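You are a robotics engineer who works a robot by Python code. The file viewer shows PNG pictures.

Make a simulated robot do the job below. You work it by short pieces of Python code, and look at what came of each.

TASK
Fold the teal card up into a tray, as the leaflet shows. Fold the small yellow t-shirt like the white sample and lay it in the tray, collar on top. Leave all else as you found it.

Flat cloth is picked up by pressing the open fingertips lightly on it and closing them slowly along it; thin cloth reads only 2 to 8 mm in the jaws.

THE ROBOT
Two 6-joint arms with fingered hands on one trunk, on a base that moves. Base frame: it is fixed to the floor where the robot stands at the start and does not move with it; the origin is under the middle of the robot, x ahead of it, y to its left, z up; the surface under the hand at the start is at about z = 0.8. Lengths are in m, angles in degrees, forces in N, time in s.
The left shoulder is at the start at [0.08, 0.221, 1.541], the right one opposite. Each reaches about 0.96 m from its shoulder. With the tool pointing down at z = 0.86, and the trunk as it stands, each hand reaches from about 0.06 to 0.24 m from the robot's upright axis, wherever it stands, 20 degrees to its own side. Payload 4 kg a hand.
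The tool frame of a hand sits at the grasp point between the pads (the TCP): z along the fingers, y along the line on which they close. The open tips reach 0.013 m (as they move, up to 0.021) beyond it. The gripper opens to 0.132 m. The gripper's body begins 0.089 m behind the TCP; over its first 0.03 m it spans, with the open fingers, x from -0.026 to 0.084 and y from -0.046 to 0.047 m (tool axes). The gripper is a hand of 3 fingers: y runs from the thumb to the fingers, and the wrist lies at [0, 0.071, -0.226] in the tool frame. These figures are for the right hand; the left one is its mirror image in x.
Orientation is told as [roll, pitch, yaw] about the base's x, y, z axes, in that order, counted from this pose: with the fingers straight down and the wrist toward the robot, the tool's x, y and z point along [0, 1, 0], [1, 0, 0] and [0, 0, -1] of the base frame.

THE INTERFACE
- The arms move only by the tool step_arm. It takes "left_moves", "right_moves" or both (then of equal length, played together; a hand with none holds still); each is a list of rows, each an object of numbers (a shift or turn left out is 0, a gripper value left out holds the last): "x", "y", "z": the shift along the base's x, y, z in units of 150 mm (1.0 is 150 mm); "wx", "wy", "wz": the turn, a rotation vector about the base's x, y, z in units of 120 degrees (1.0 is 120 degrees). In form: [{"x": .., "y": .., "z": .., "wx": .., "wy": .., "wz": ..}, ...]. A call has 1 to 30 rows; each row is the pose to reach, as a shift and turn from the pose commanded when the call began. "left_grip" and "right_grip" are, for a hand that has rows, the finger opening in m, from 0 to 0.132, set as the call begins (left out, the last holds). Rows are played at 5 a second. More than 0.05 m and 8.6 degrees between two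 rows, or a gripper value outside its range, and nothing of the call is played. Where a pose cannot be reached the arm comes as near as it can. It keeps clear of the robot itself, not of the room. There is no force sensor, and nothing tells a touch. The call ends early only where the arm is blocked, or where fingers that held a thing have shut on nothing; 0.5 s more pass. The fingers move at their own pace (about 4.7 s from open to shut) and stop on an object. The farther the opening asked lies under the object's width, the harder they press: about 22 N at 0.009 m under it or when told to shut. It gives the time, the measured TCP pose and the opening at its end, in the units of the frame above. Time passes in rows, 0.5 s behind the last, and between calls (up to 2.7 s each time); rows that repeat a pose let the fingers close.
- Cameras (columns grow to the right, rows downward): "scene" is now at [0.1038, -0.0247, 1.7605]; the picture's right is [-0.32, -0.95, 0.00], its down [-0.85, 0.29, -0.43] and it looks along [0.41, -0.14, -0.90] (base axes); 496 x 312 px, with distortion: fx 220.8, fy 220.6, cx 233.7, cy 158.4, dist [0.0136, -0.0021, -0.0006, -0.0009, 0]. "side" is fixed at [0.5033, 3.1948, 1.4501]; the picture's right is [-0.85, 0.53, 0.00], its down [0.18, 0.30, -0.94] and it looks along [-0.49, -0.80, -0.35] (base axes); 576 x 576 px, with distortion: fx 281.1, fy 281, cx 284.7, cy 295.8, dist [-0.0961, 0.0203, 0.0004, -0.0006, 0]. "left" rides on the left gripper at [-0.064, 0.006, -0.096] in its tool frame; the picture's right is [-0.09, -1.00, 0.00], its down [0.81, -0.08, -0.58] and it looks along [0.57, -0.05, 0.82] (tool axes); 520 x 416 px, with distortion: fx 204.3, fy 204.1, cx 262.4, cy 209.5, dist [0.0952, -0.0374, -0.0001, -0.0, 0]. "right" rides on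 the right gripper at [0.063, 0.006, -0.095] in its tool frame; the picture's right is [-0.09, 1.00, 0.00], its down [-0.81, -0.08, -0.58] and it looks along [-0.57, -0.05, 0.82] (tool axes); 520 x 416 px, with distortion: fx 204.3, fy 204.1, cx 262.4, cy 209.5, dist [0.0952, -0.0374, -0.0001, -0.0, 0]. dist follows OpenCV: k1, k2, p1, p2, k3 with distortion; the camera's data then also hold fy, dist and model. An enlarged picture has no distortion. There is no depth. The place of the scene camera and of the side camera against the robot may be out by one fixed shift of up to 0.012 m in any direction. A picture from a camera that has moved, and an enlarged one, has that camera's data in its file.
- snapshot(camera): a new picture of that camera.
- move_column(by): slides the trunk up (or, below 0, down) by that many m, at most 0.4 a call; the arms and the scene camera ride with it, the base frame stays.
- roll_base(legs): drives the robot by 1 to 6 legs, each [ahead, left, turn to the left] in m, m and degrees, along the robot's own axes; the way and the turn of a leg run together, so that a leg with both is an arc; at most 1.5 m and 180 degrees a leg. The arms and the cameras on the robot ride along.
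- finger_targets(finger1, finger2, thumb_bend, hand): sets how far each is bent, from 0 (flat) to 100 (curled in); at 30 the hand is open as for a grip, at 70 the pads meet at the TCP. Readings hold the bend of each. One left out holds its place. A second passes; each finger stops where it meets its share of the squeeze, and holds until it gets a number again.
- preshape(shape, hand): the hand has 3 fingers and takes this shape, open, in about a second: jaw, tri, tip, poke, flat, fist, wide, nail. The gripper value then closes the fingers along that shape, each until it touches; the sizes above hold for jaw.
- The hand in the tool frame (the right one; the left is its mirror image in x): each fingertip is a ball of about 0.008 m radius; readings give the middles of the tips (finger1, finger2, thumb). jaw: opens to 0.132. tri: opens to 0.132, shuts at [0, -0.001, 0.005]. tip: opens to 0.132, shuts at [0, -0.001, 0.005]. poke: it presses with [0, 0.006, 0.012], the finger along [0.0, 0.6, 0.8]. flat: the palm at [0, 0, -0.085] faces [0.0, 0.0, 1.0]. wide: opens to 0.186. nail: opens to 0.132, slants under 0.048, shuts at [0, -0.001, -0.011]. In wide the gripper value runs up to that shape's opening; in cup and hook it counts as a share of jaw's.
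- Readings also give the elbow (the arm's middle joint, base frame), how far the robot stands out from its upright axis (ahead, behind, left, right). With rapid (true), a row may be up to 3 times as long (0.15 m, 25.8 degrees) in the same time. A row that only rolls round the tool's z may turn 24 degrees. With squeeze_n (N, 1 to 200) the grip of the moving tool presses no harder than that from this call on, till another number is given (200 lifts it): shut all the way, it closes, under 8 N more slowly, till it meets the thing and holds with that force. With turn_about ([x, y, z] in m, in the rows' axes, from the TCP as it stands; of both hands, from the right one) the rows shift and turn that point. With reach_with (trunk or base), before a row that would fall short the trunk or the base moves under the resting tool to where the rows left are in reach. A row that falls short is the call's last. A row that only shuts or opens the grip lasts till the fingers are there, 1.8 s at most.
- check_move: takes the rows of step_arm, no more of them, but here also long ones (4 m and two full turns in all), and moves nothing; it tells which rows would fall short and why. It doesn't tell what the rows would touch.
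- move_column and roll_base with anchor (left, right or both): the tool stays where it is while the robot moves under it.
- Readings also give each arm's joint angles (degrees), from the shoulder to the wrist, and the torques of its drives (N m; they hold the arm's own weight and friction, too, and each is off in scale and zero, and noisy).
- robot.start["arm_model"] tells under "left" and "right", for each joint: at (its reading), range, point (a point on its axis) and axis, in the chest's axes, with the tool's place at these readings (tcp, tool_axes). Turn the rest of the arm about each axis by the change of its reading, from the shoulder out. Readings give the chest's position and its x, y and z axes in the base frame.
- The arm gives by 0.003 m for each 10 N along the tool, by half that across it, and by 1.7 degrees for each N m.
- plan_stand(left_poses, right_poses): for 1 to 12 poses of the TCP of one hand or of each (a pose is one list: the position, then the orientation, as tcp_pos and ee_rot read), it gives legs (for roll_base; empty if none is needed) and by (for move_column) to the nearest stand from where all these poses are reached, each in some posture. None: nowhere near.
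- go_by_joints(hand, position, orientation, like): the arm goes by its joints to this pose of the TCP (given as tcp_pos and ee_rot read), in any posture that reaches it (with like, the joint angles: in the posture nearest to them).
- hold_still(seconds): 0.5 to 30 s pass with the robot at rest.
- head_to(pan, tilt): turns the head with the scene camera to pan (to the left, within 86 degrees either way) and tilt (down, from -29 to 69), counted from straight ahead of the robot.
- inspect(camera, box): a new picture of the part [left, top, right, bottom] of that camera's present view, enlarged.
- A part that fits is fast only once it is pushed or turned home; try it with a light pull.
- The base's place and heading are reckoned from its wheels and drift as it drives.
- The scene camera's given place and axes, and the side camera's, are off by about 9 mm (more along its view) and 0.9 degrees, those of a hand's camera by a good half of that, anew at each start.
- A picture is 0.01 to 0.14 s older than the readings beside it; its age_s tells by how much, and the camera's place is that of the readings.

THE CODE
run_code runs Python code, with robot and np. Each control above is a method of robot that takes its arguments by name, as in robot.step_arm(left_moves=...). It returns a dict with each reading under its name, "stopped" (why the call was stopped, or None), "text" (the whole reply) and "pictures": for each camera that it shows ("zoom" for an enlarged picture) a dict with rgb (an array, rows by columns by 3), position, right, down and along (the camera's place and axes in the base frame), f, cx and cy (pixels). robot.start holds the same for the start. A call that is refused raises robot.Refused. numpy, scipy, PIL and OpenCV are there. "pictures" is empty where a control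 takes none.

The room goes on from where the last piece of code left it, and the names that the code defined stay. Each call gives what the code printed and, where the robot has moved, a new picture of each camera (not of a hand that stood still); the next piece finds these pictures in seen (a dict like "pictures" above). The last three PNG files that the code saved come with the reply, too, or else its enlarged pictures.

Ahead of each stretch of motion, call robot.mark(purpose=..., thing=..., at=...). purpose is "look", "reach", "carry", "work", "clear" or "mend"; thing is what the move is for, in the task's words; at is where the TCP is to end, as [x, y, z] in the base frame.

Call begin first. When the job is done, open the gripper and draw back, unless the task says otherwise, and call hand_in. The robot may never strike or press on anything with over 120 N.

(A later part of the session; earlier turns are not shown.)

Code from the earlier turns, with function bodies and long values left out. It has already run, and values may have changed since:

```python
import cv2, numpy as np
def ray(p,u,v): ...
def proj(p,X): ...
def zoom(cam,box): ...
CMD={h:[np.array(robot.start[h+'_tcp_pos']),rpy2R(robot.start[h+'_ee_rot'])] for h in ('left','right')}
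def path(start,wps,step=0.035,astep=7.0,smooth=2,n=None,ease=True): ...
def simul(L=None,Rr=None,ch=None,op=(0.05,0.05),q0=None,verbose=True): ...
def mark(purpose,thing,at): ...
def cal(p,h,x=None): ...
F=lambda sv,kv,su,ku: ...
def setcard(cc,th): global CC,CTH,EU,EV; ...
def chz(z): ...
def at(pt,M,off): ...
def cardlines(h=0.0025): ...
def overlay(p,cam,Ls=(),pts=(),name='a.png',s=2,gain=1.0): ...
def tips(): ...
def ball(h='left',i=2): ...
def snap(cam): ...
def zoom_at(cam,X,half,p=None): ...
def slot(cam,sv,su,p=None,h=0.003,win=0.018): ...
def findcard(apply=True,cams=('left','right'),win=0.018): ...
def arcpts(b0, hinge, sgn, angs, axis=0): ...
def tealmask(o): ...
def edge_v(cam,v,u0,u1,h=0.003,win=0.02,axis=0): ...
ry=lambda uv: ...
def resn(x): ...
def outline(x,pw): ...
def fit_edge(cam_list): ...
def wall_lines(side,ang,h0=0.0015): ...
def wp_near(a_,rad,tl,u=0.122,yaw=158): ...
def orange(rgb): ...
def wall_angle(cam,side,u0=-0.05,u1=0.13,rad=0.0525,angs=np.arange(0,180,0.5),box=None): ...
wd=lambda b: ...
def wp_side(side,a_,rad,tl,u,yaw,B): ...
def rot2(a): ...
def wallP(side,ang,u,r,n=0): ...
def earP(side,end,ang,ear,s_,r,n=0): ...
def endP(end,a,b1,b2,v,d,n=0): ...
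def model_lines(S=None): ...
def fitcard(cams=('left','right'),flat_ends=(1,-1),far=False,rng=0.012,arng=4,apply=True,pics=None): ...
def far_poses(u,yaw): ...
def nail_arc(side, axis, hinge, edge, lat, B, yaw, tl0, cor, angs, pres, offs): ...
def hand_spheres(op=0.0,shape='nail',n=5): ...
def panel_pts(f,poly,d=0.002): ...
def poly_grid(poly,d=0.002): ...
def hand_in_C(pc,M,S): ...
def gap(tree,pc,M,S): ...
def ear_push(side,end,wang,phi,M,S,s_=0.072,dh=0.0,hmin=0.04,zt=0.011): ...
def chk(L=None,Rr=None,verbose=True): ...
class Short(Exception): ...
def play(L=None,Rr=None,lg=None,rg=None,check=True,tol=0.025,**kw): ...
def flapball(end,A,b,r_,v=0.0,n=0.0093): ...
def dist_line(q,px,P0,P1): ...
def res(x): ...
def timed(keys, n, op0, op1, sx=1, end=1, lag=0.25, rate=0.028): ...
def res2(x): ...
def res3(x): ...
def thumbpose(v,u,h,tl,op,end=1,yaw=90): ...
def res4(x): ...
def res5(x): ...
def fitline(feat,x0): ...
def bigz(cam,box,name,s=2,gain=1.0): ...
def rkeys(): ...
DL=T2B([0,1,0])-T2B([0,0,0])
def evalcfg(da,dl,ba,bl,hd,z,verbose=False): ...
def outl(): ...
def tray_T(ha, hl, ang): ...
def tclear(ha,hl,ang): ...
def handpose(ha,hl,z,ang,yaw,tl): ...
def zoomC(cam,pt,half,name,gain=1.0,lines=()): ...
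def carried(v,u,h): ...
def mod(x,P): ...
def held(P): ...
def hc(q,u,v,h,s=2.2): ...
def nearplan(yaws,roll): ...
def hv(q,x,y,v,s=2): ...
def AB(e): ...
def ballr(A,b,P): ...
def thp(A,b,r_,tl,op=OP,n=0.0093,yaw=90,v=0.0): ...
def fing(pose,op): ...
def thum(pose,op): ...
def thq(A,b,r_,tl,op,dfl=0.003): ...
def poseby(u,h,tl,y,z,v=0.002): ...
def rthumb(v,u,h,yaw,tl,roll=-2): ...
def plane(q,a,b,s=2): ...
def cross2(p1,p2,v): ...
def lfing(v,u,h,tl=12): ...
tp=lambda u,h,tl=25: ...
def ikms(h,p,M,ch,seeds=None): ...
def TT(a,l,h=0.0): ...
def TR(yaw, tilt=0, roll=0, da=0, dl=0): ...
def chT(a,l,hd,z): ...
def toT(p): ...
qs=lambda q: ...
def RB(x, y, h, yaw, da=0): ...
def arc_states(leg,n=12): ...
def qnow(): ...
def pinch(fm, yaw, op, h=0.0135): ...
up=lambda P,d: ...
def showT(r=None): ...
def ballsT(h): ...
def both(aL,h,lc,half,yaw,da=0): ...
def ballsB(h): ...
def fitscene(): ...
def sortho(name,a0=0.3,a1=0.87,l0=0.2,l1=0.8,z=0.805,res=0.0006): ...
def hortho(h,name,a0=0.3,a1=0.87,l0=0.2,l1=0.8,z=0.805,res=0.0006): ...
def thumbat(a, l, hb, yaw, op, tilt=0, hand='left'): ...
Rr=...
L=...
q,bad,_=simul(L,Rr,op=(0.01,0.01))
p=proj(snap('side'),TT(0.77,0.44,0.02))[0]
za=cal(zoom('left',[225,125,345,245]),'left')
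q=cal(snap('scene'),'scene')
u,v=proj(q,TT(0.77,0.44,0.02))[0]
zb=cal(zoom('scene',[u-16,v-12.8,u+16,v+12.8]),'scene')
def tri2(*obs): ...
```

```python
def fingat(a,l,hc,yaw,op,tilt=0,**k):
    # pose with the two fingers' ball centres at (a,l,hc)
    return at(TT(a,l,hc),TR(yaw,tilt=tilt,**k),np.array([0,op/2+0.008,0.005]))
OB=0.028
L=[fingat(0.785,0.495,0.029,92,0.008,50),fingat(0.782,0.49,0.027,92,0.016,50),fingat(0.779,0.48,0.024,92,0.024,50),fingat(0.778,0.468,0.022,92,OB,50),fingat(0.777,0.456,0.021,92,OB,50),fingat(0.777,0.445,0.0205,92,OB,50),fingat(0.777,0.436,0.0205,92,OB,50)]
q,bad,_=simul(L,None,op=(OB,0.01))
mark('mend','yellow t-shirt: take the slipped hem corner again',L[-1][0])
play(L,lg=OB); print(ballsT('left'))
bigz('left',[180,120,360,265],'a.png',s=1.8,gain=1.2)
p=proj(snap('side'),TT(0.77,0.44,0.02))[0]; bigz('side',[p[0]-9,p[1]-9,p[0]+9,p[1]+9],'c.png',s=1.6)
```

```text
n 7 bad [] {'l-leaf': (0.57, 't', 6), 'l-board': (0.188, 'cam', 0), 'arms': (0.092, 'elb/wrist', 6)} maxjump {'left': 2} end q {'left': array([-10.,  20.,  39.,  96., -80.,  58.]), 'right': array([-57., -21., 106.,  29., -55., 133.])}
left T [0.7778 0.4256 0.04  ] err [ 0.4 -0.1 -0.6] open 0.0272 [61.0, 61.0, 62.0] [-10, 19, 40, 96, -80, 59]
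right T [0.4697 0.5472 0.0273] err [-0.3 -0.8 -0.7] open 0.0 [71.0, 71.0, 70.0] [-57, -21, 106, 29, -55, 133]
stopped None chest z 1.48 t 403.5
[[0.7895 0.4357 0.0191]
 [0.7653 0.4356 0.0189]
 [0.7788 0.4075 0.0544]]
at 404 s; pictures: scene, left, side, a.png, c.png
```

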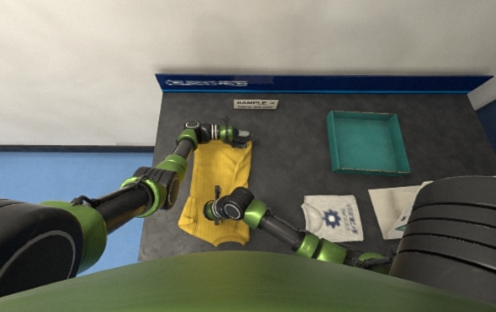

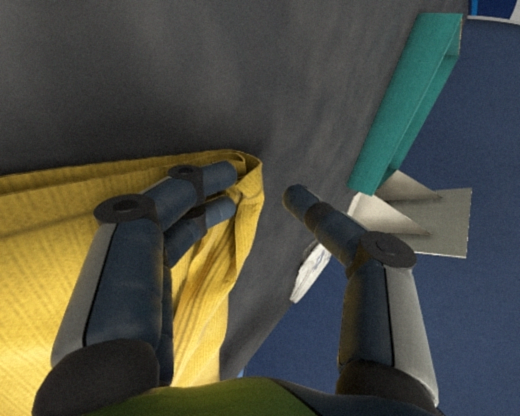

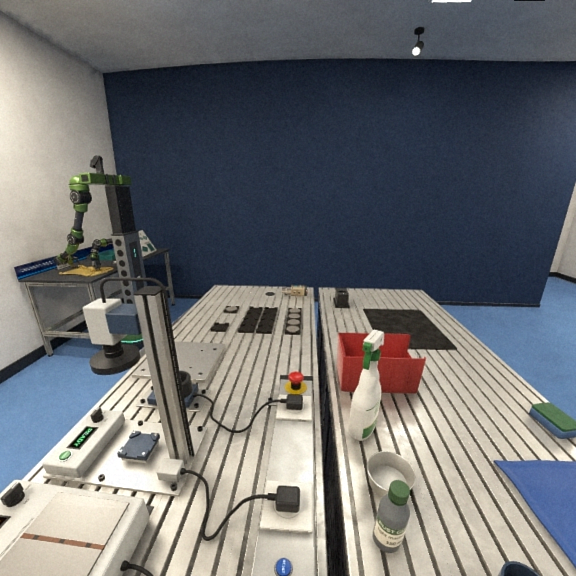

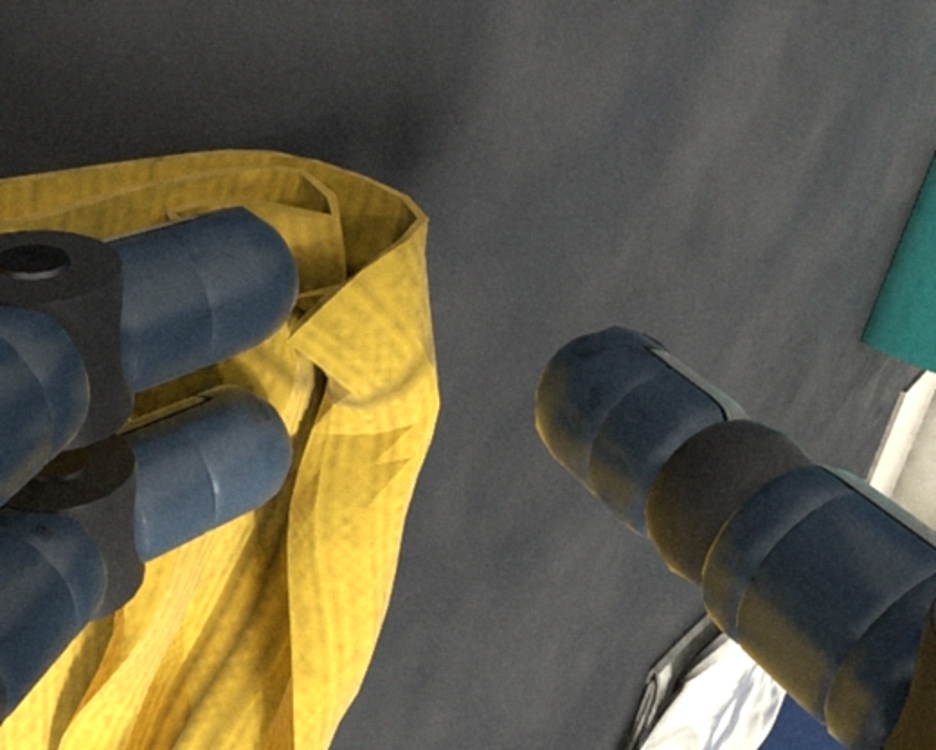

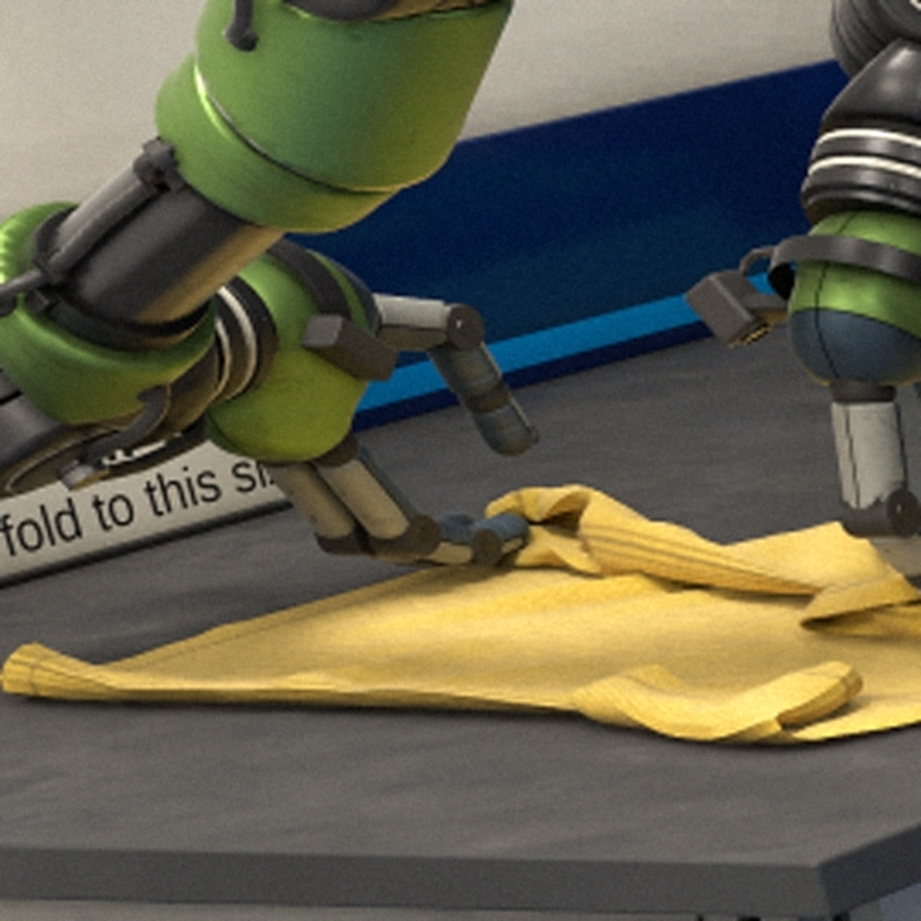

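```python
L=[fingat(0.777,0.433,0.0195,92,op,50) for op in (0.021,0.014,0.008,0.002,0.0,0.0,0.0)]
play(L,lg=0.0); print(ballsT('left'))
bigz('left',[180,120,360,265],'a.png',s=1.8,gain=1.2)
```

```text
left T [0.7776 0.4311 0.0281] err [ 0.6 -0.6 -0.7] open 0.0 [73.0, 73.0, 70.0] [-9, 22, 34, 96, -81, 55]
right T [0.4697 0.5472 0.0273] err [-0.3 -0.8 -0.7] open 0.0 [71.0, 71.0, 70.0] [-57, -21, 106, 29, -55, 133]
stopped None chest z 1.48 t 405.6
[[0.7903 0.4273 0.0249]
 [0.7665 0.4266 0.0249]
 [0.7782 0.4265 0.0285]]
at 406 s; pictures: scene, left, side, a.png
```

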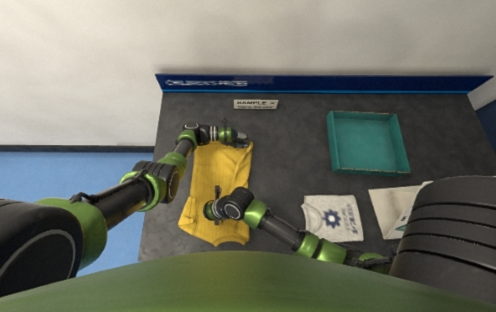

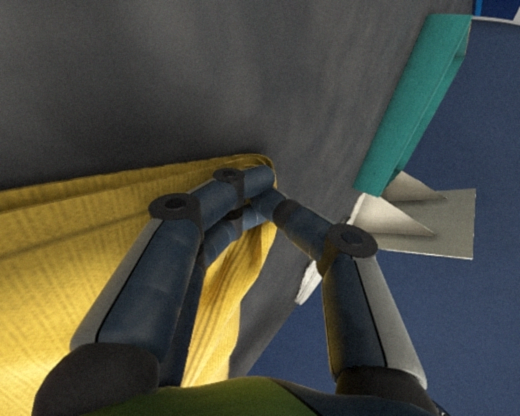

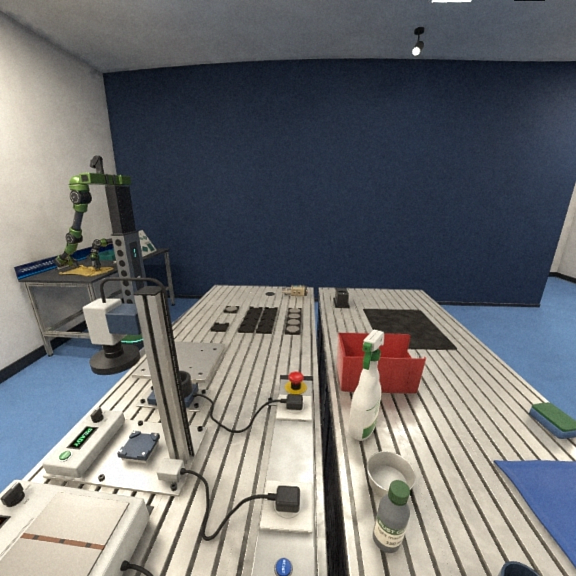

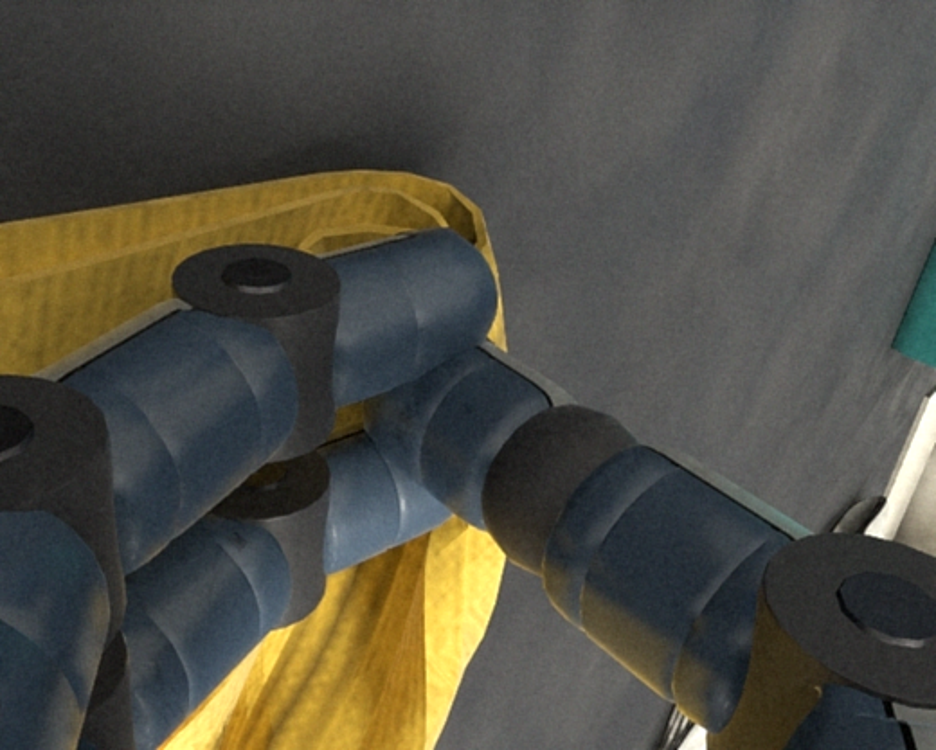

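```python
p0,M0=CMD['left']
L=path(CMD['left'],[[p0+DL*0.035+np.array([0,0,0.012]),M0]],n=4)
play(L)
bigz('left',[180,120,360,265],'a.png',s=1.8,gain=1.2)
zoomC('scene',TT(0.77,0.45,0.02),16,'b.png')
p=proj(snap('side'),TT(0.77,0.44,0.02))[0]; bigz('side',[p[0]-9,p[1]-9,p[0]+9,p[1]+9],'c.png',s=1.6)
```

```text
left T [0.7773 0.4664 0.0403] err [ 0.3 -0.3 -0.5] open 0.0 [72.0, 72.0, 70.0] [-4, 18, 43, 93, -85, 60]
right T [0.4696 0.5473 0.0273] err [-0.4 -0.7 -0.7] open 0.0 [71.0, 71.0, 70.0] [-57, -21, 106, 29, -55, 133]
stopped None chest z 1.48 t 407.1
at 410 s; pictures: scene, left, side, a.png, b.png, c.png
```

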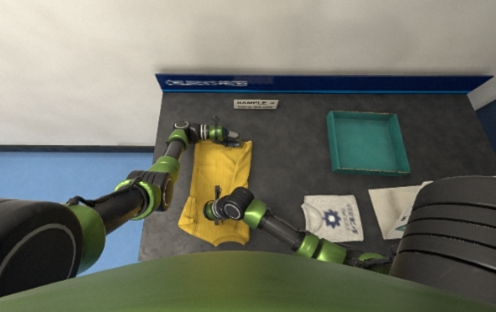

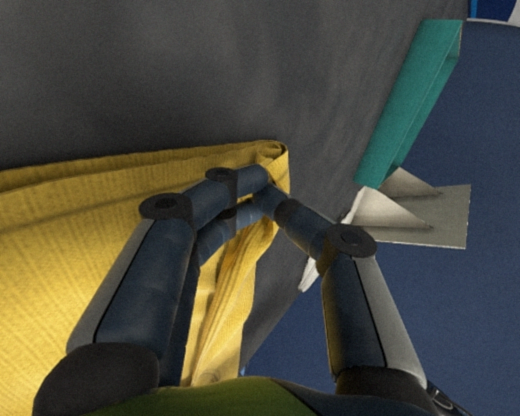

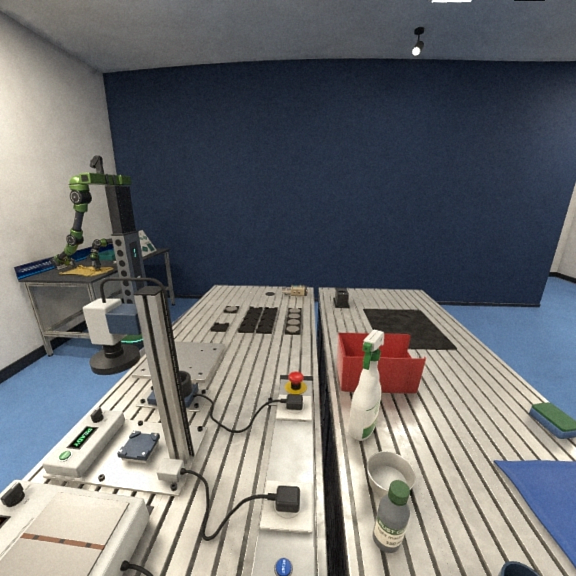

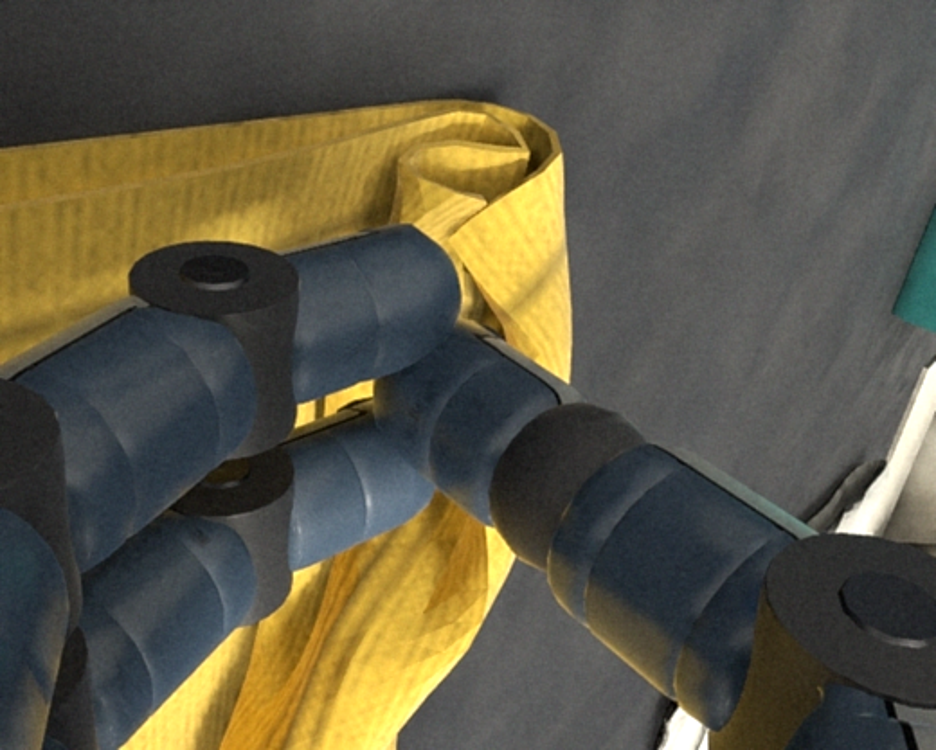

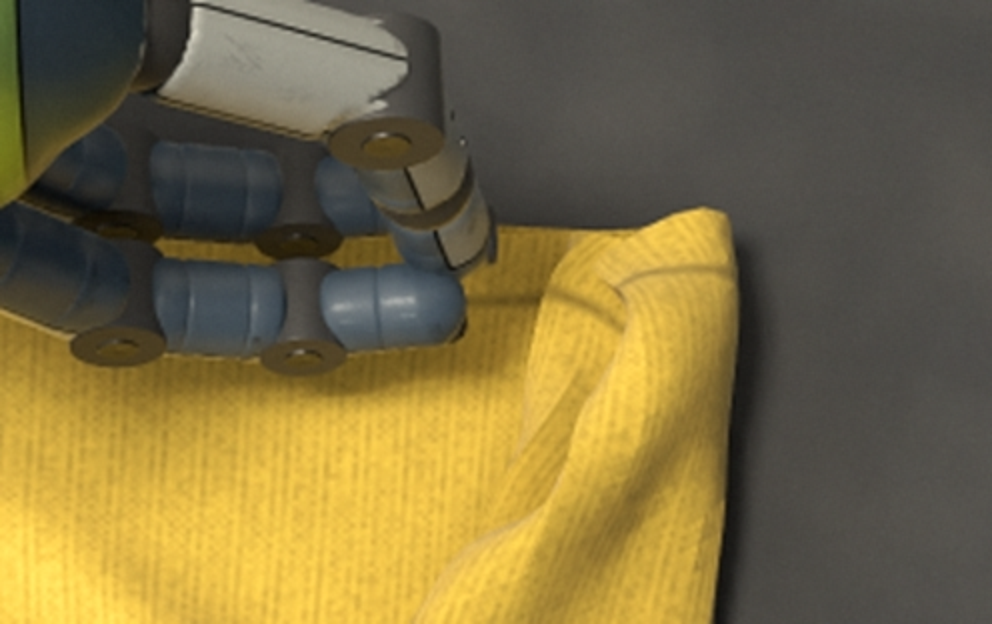

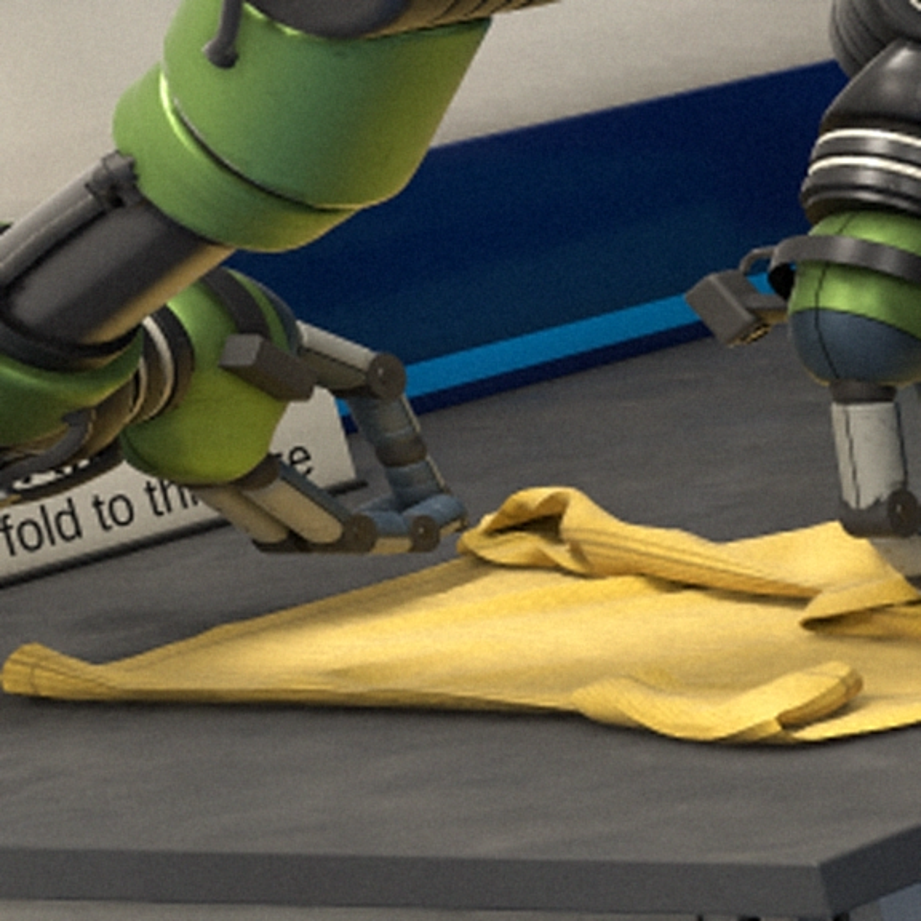

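```python
bigz('left',[170,220,310,390],'a.png',s=2,gain=1.1)
zoomC('scene',TT(0.70,0.46,0.02),26,'b.png')
p=proj(snap('side'),TT(0.72,0.46,0.02))[0]; zs=bigz('side',[p[0]-7,p[1]-7,p[0]+7,p[1]+7],'c.png',s=1.6)
print(zs['f'],zs['rgb'].shape)
```

```text
3868.2 (576, 576, 3)
at 415 s; pictures: a.png, b.png, c.png
```

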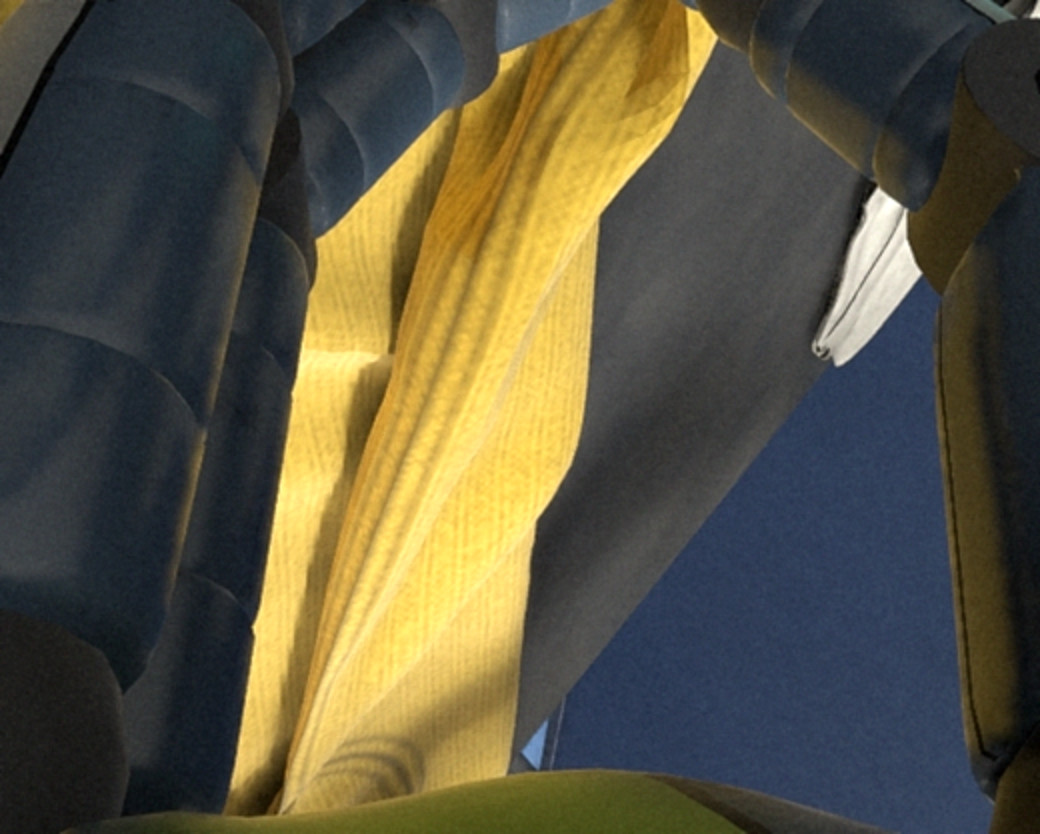

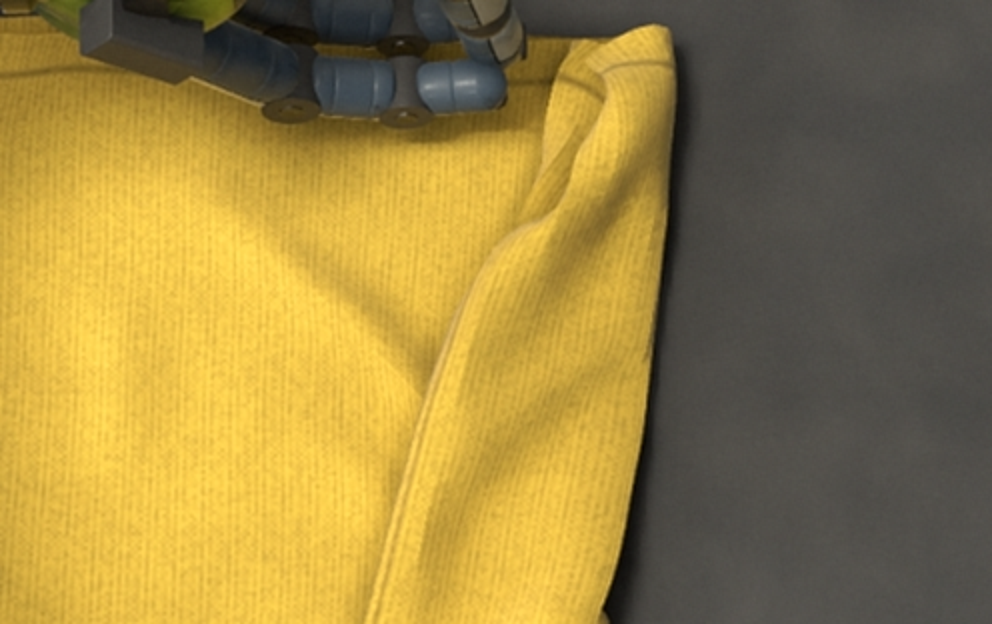

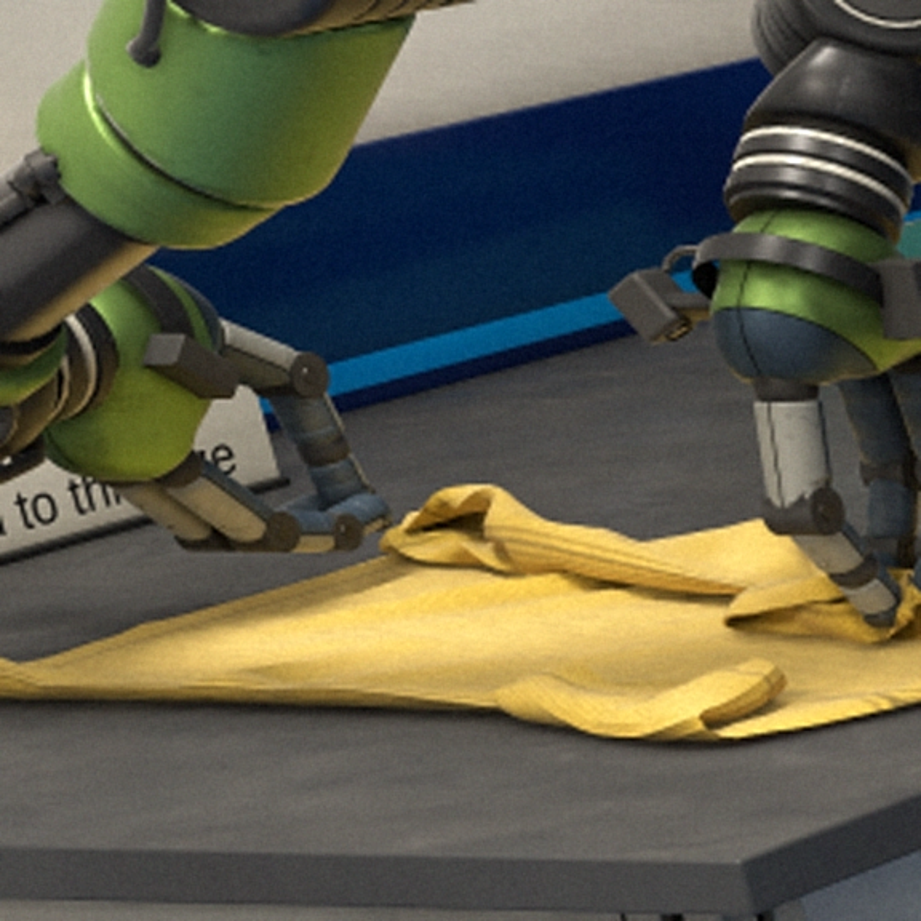

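```python
OB=0.032
L=path(CMD['left'],[fingat(0.75,0.505,0.04,92,0.012,46),fingat(0.712,0.512,0.026,90,0.026,42),fingat(0.712,0.497,0.0155,88,OB,40)],step=0.02)
L+=[fingat(0.713,l,0.015,88,OB,40) for l in (0.484,0.47,0.457,0.446)]
q,bad,_=simul(L,None,op=(OB,0.01))
mark('mend','yellow t-shirt: take the right flap by its seam',L[-1][0])
play(L,lg=OB); print(ballsT('left'))
bigz('left',[170,90,370,290],'a.png',s=1.8,gain=1.2)
p=proj(snap('side'),TT(0.73,0.45,0.02))[0]; bigz('side',[p[0]-9,p[1]-9,p[0]+9,p[1]+9],'c.png',s=1.6)
```

```text
n 10 bad [] {'l-leaf': (0.541, 't', 9), 'l-board': (0.204, 'cam', 0), 'arms': (0.059, 'elb/wrist', 9)} maxjump {'left': 7} end q {'left': array([-13.,   6.,  64.,  84., -77.,  72.]), 'right': array([-57., -21., 106.,  29., -55., 133.])}
left T [0.7125 0.4302 0.0342] err [ 0.1 -0.7 -0.1] open 0.032 [60.0, 60.0, 60.0] [-13, 6, 65, 84, -76, 72]
right T [0.4697 0.5472 0.0273] err [-0.3 -0.8 -0.7] open 0.0 [71.0, 71.0, 70.0] [-57, -21, 106, 29, -55, 133]
stopped None chest z 1.48 t 418.6
[[0.7249 0.445  0.0153]
 [0.7012 0.4456 0.0149]
 [0.7113 0.4089 0.0475]]
at 419 s; pictures: scene, left, side, a.png, c.png
```

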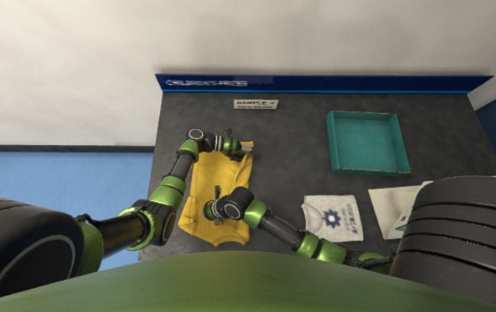

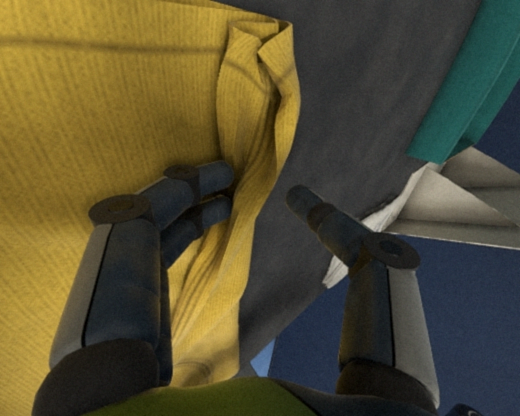

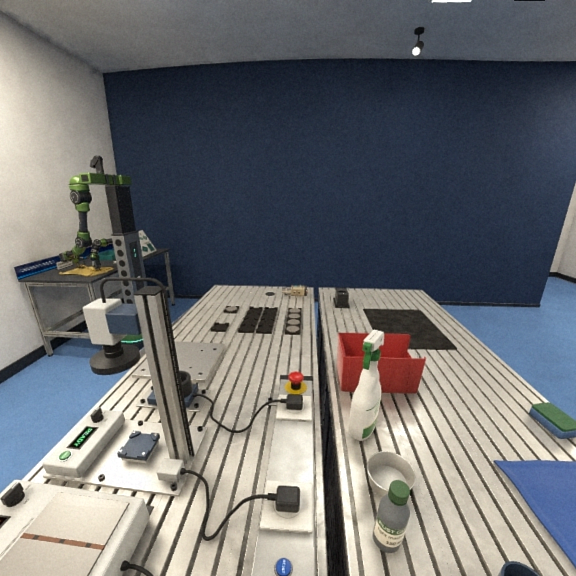

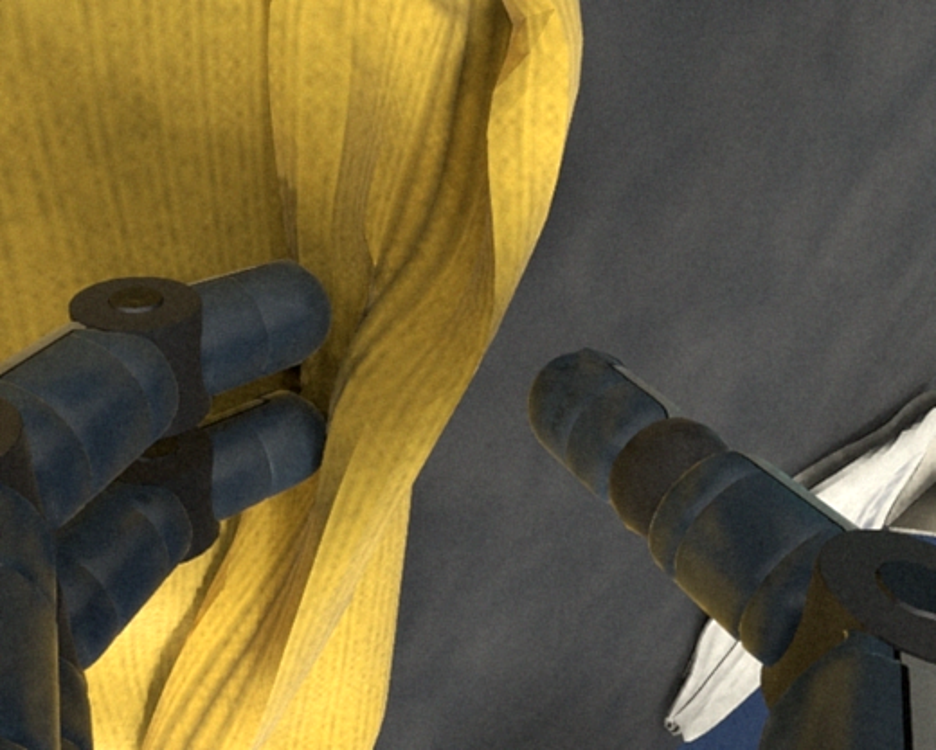

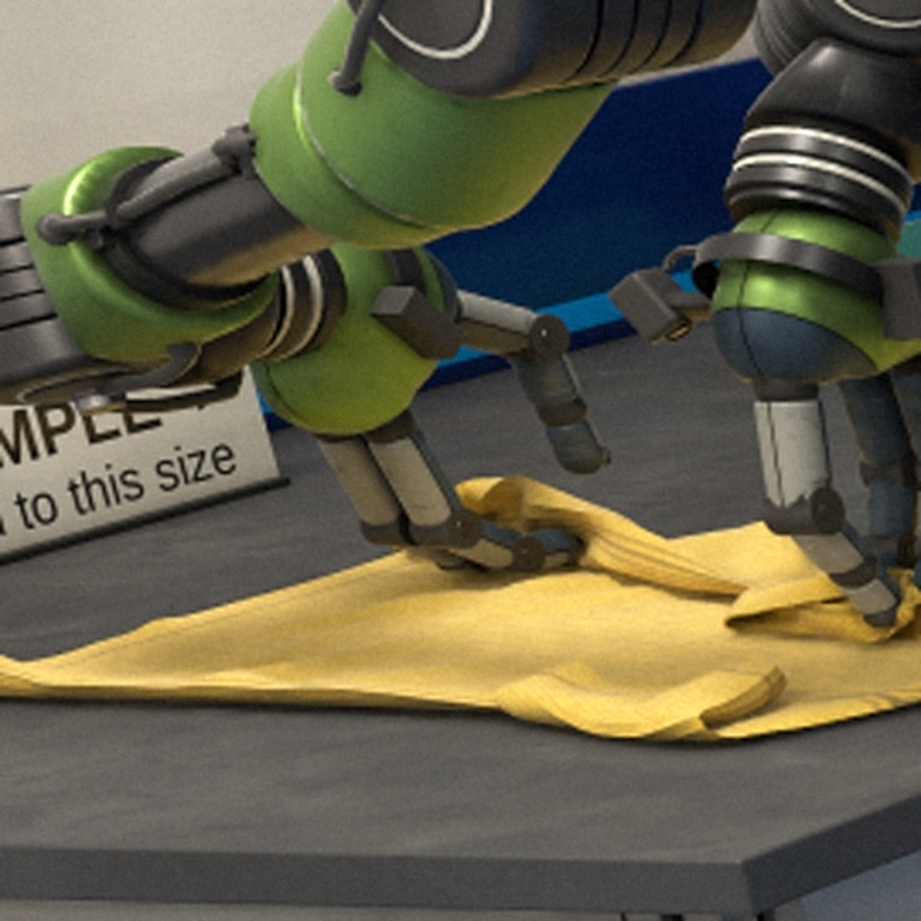

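```python
L=[fingat(0.713,0.446,0.0145,88,OB,t) for t in (33,26,19,13)]
play(L)
L=[fingat(0.713,0.447,0.0145,88,op,13) for op in (0.026,0.02,0.014,0.008,0.002,0.0,0.0,0.0)]
play(L,lg=0.0); print(ballsT('left'))
bigz('left',[170,90,370,290],'a.png',s=1.8,gain=1.2)
```

```text
left T [0.7126 0.4234 0.0246] err [ 0.4 -0.3 -0.2] open 0.032 [60.0, 60.0, 60.0] [-25, 6, 76, 53, -67, 98]
right T [0.4696 0.5473 0.0273] err [-0.4 -0.7 -0.7] open 0.0 [71.0, 71.0, 70.0] [-57, -21, 106, 29, -55, 133]
stopped None chest z 1.48 t 420.1
left T [0.7131 0.4401 0.0209] err [ 0.3 -0.2 -0.3] open 0.0 [71.0, 71.0, 70.0] [-22, 5, 77, 54, -69, 96]
right T [0.4697 0.5472 0.0273] err [-0.3 -0.8 -0.7] open 0.0 [71.0, 71.0, 70.0] [-57, -21, 106, 29, -56, 133]
stopped None chest z 1.48 t 422.3
[[0.7251 0.4414 0.0146]
 [0.701  0.4437 0.0146]
 [0.7127 0.4298 0.0187]]
at 423 s; pictures: scene, left, side, a.png
```

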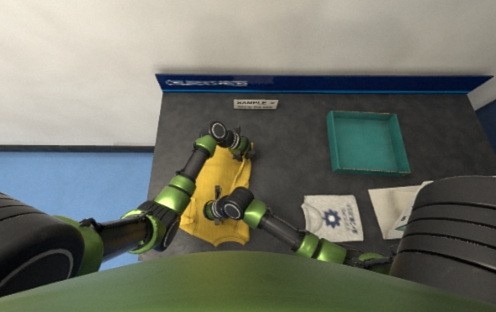

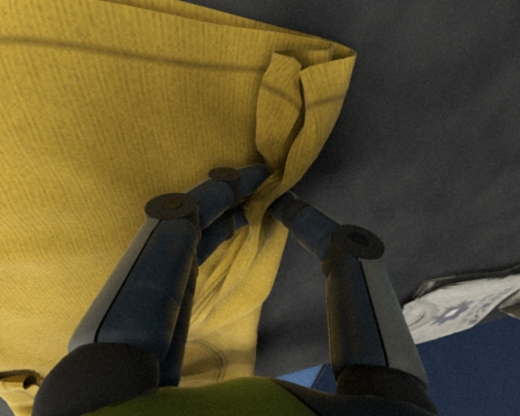

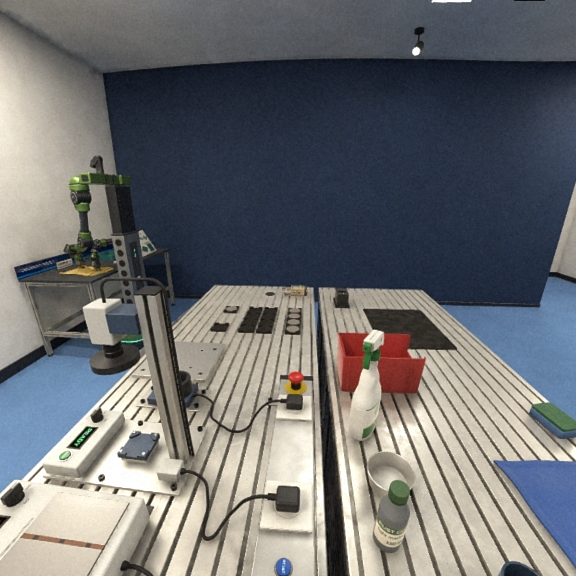

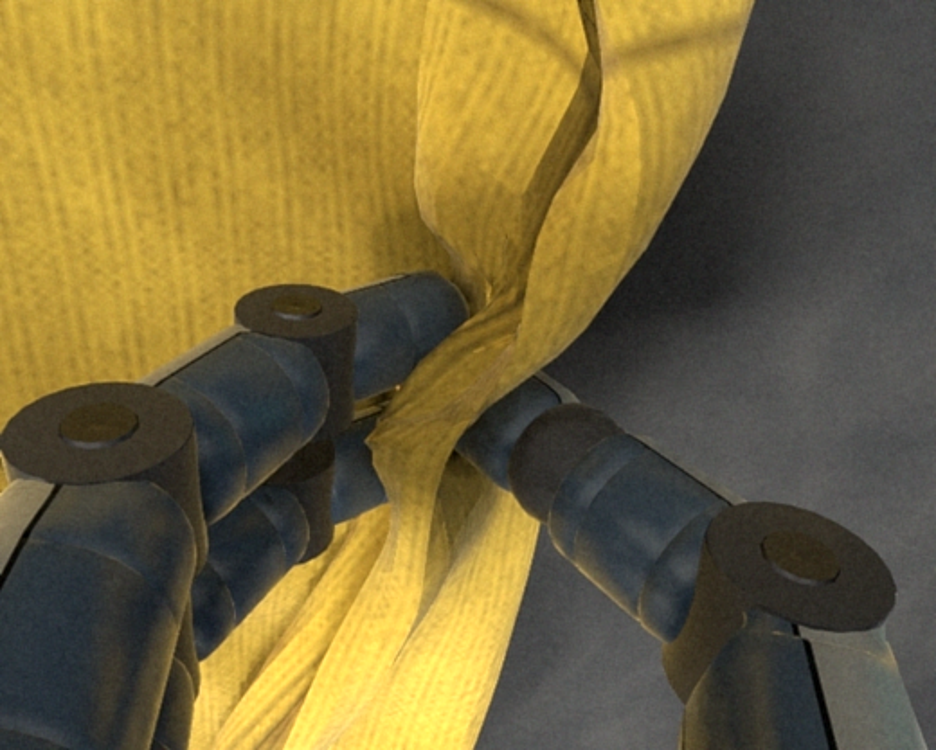

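```python
Rr=path(CMD['right'],[[TT(0.47,0.52,0.07),TR(-87)],[TT(0.468,0.43,0.115),TR(-89)]],step=0.025)
L=path(CMD['left'],[[TT(0.713,0.438,0.05),TR(88,tilt=13)],[TT(0.713,0.432,0.072),TR(88,tilt=10)]],n=len(Rr))
q,bad,_=simul(L,Rr,op=(0.01,0.01))
mark('mend','yellow t-shirt: lift the right flap to free the corner',L[-1][0])
play(L,Rr)
bigz('left',[170,40,410,280],'a.png',s=1.8,gain=1.2)
p=proj(snap('side'),TT(0.7,0.45,0.04))[0]; bigz('side',[p[0]-16,p[1]-16,p[0]+16,p[1]+16],'c.png',s=1.6)
_=sortho('b.png',a0=0.32,a1=0.90)
```

```text
n 8 bad [] {'l-leaf': (0.51, 't', 7), 'l-board': (0.256, 'cam', 0), 'r-leaf': (0.316, 'upper', 0), 'r-board': (0.5, 'cam', 0), 'arms': (0.044, 'elb/wrist', 0)} maxjump {'left': 2, 'right': 4} end q {'left': array([-25.,   6.,  86.,  47., -74., 106.]), 'right': array([-33., -36., 130.,  35., -73., 118.])}
left T [0.7132 0.4314 0.0713] err [ 0.2 -0.6 -0.7] open 0.0 [72.0, 71.0, 70.0] [-25, 5, 86, 47, -74, 107]
right T [0.4676 0.4294 0.1142] err [-0.4 -0.6 -0.8] open 0.0 [71.0, 71.0, 70.0] [-33, -36, 130, 35, -73, 118]
stopped None chest z 1.4799 t 424.7
at 425 s; pictures: scene, right, left, side, a.png, c.png, b.png
```

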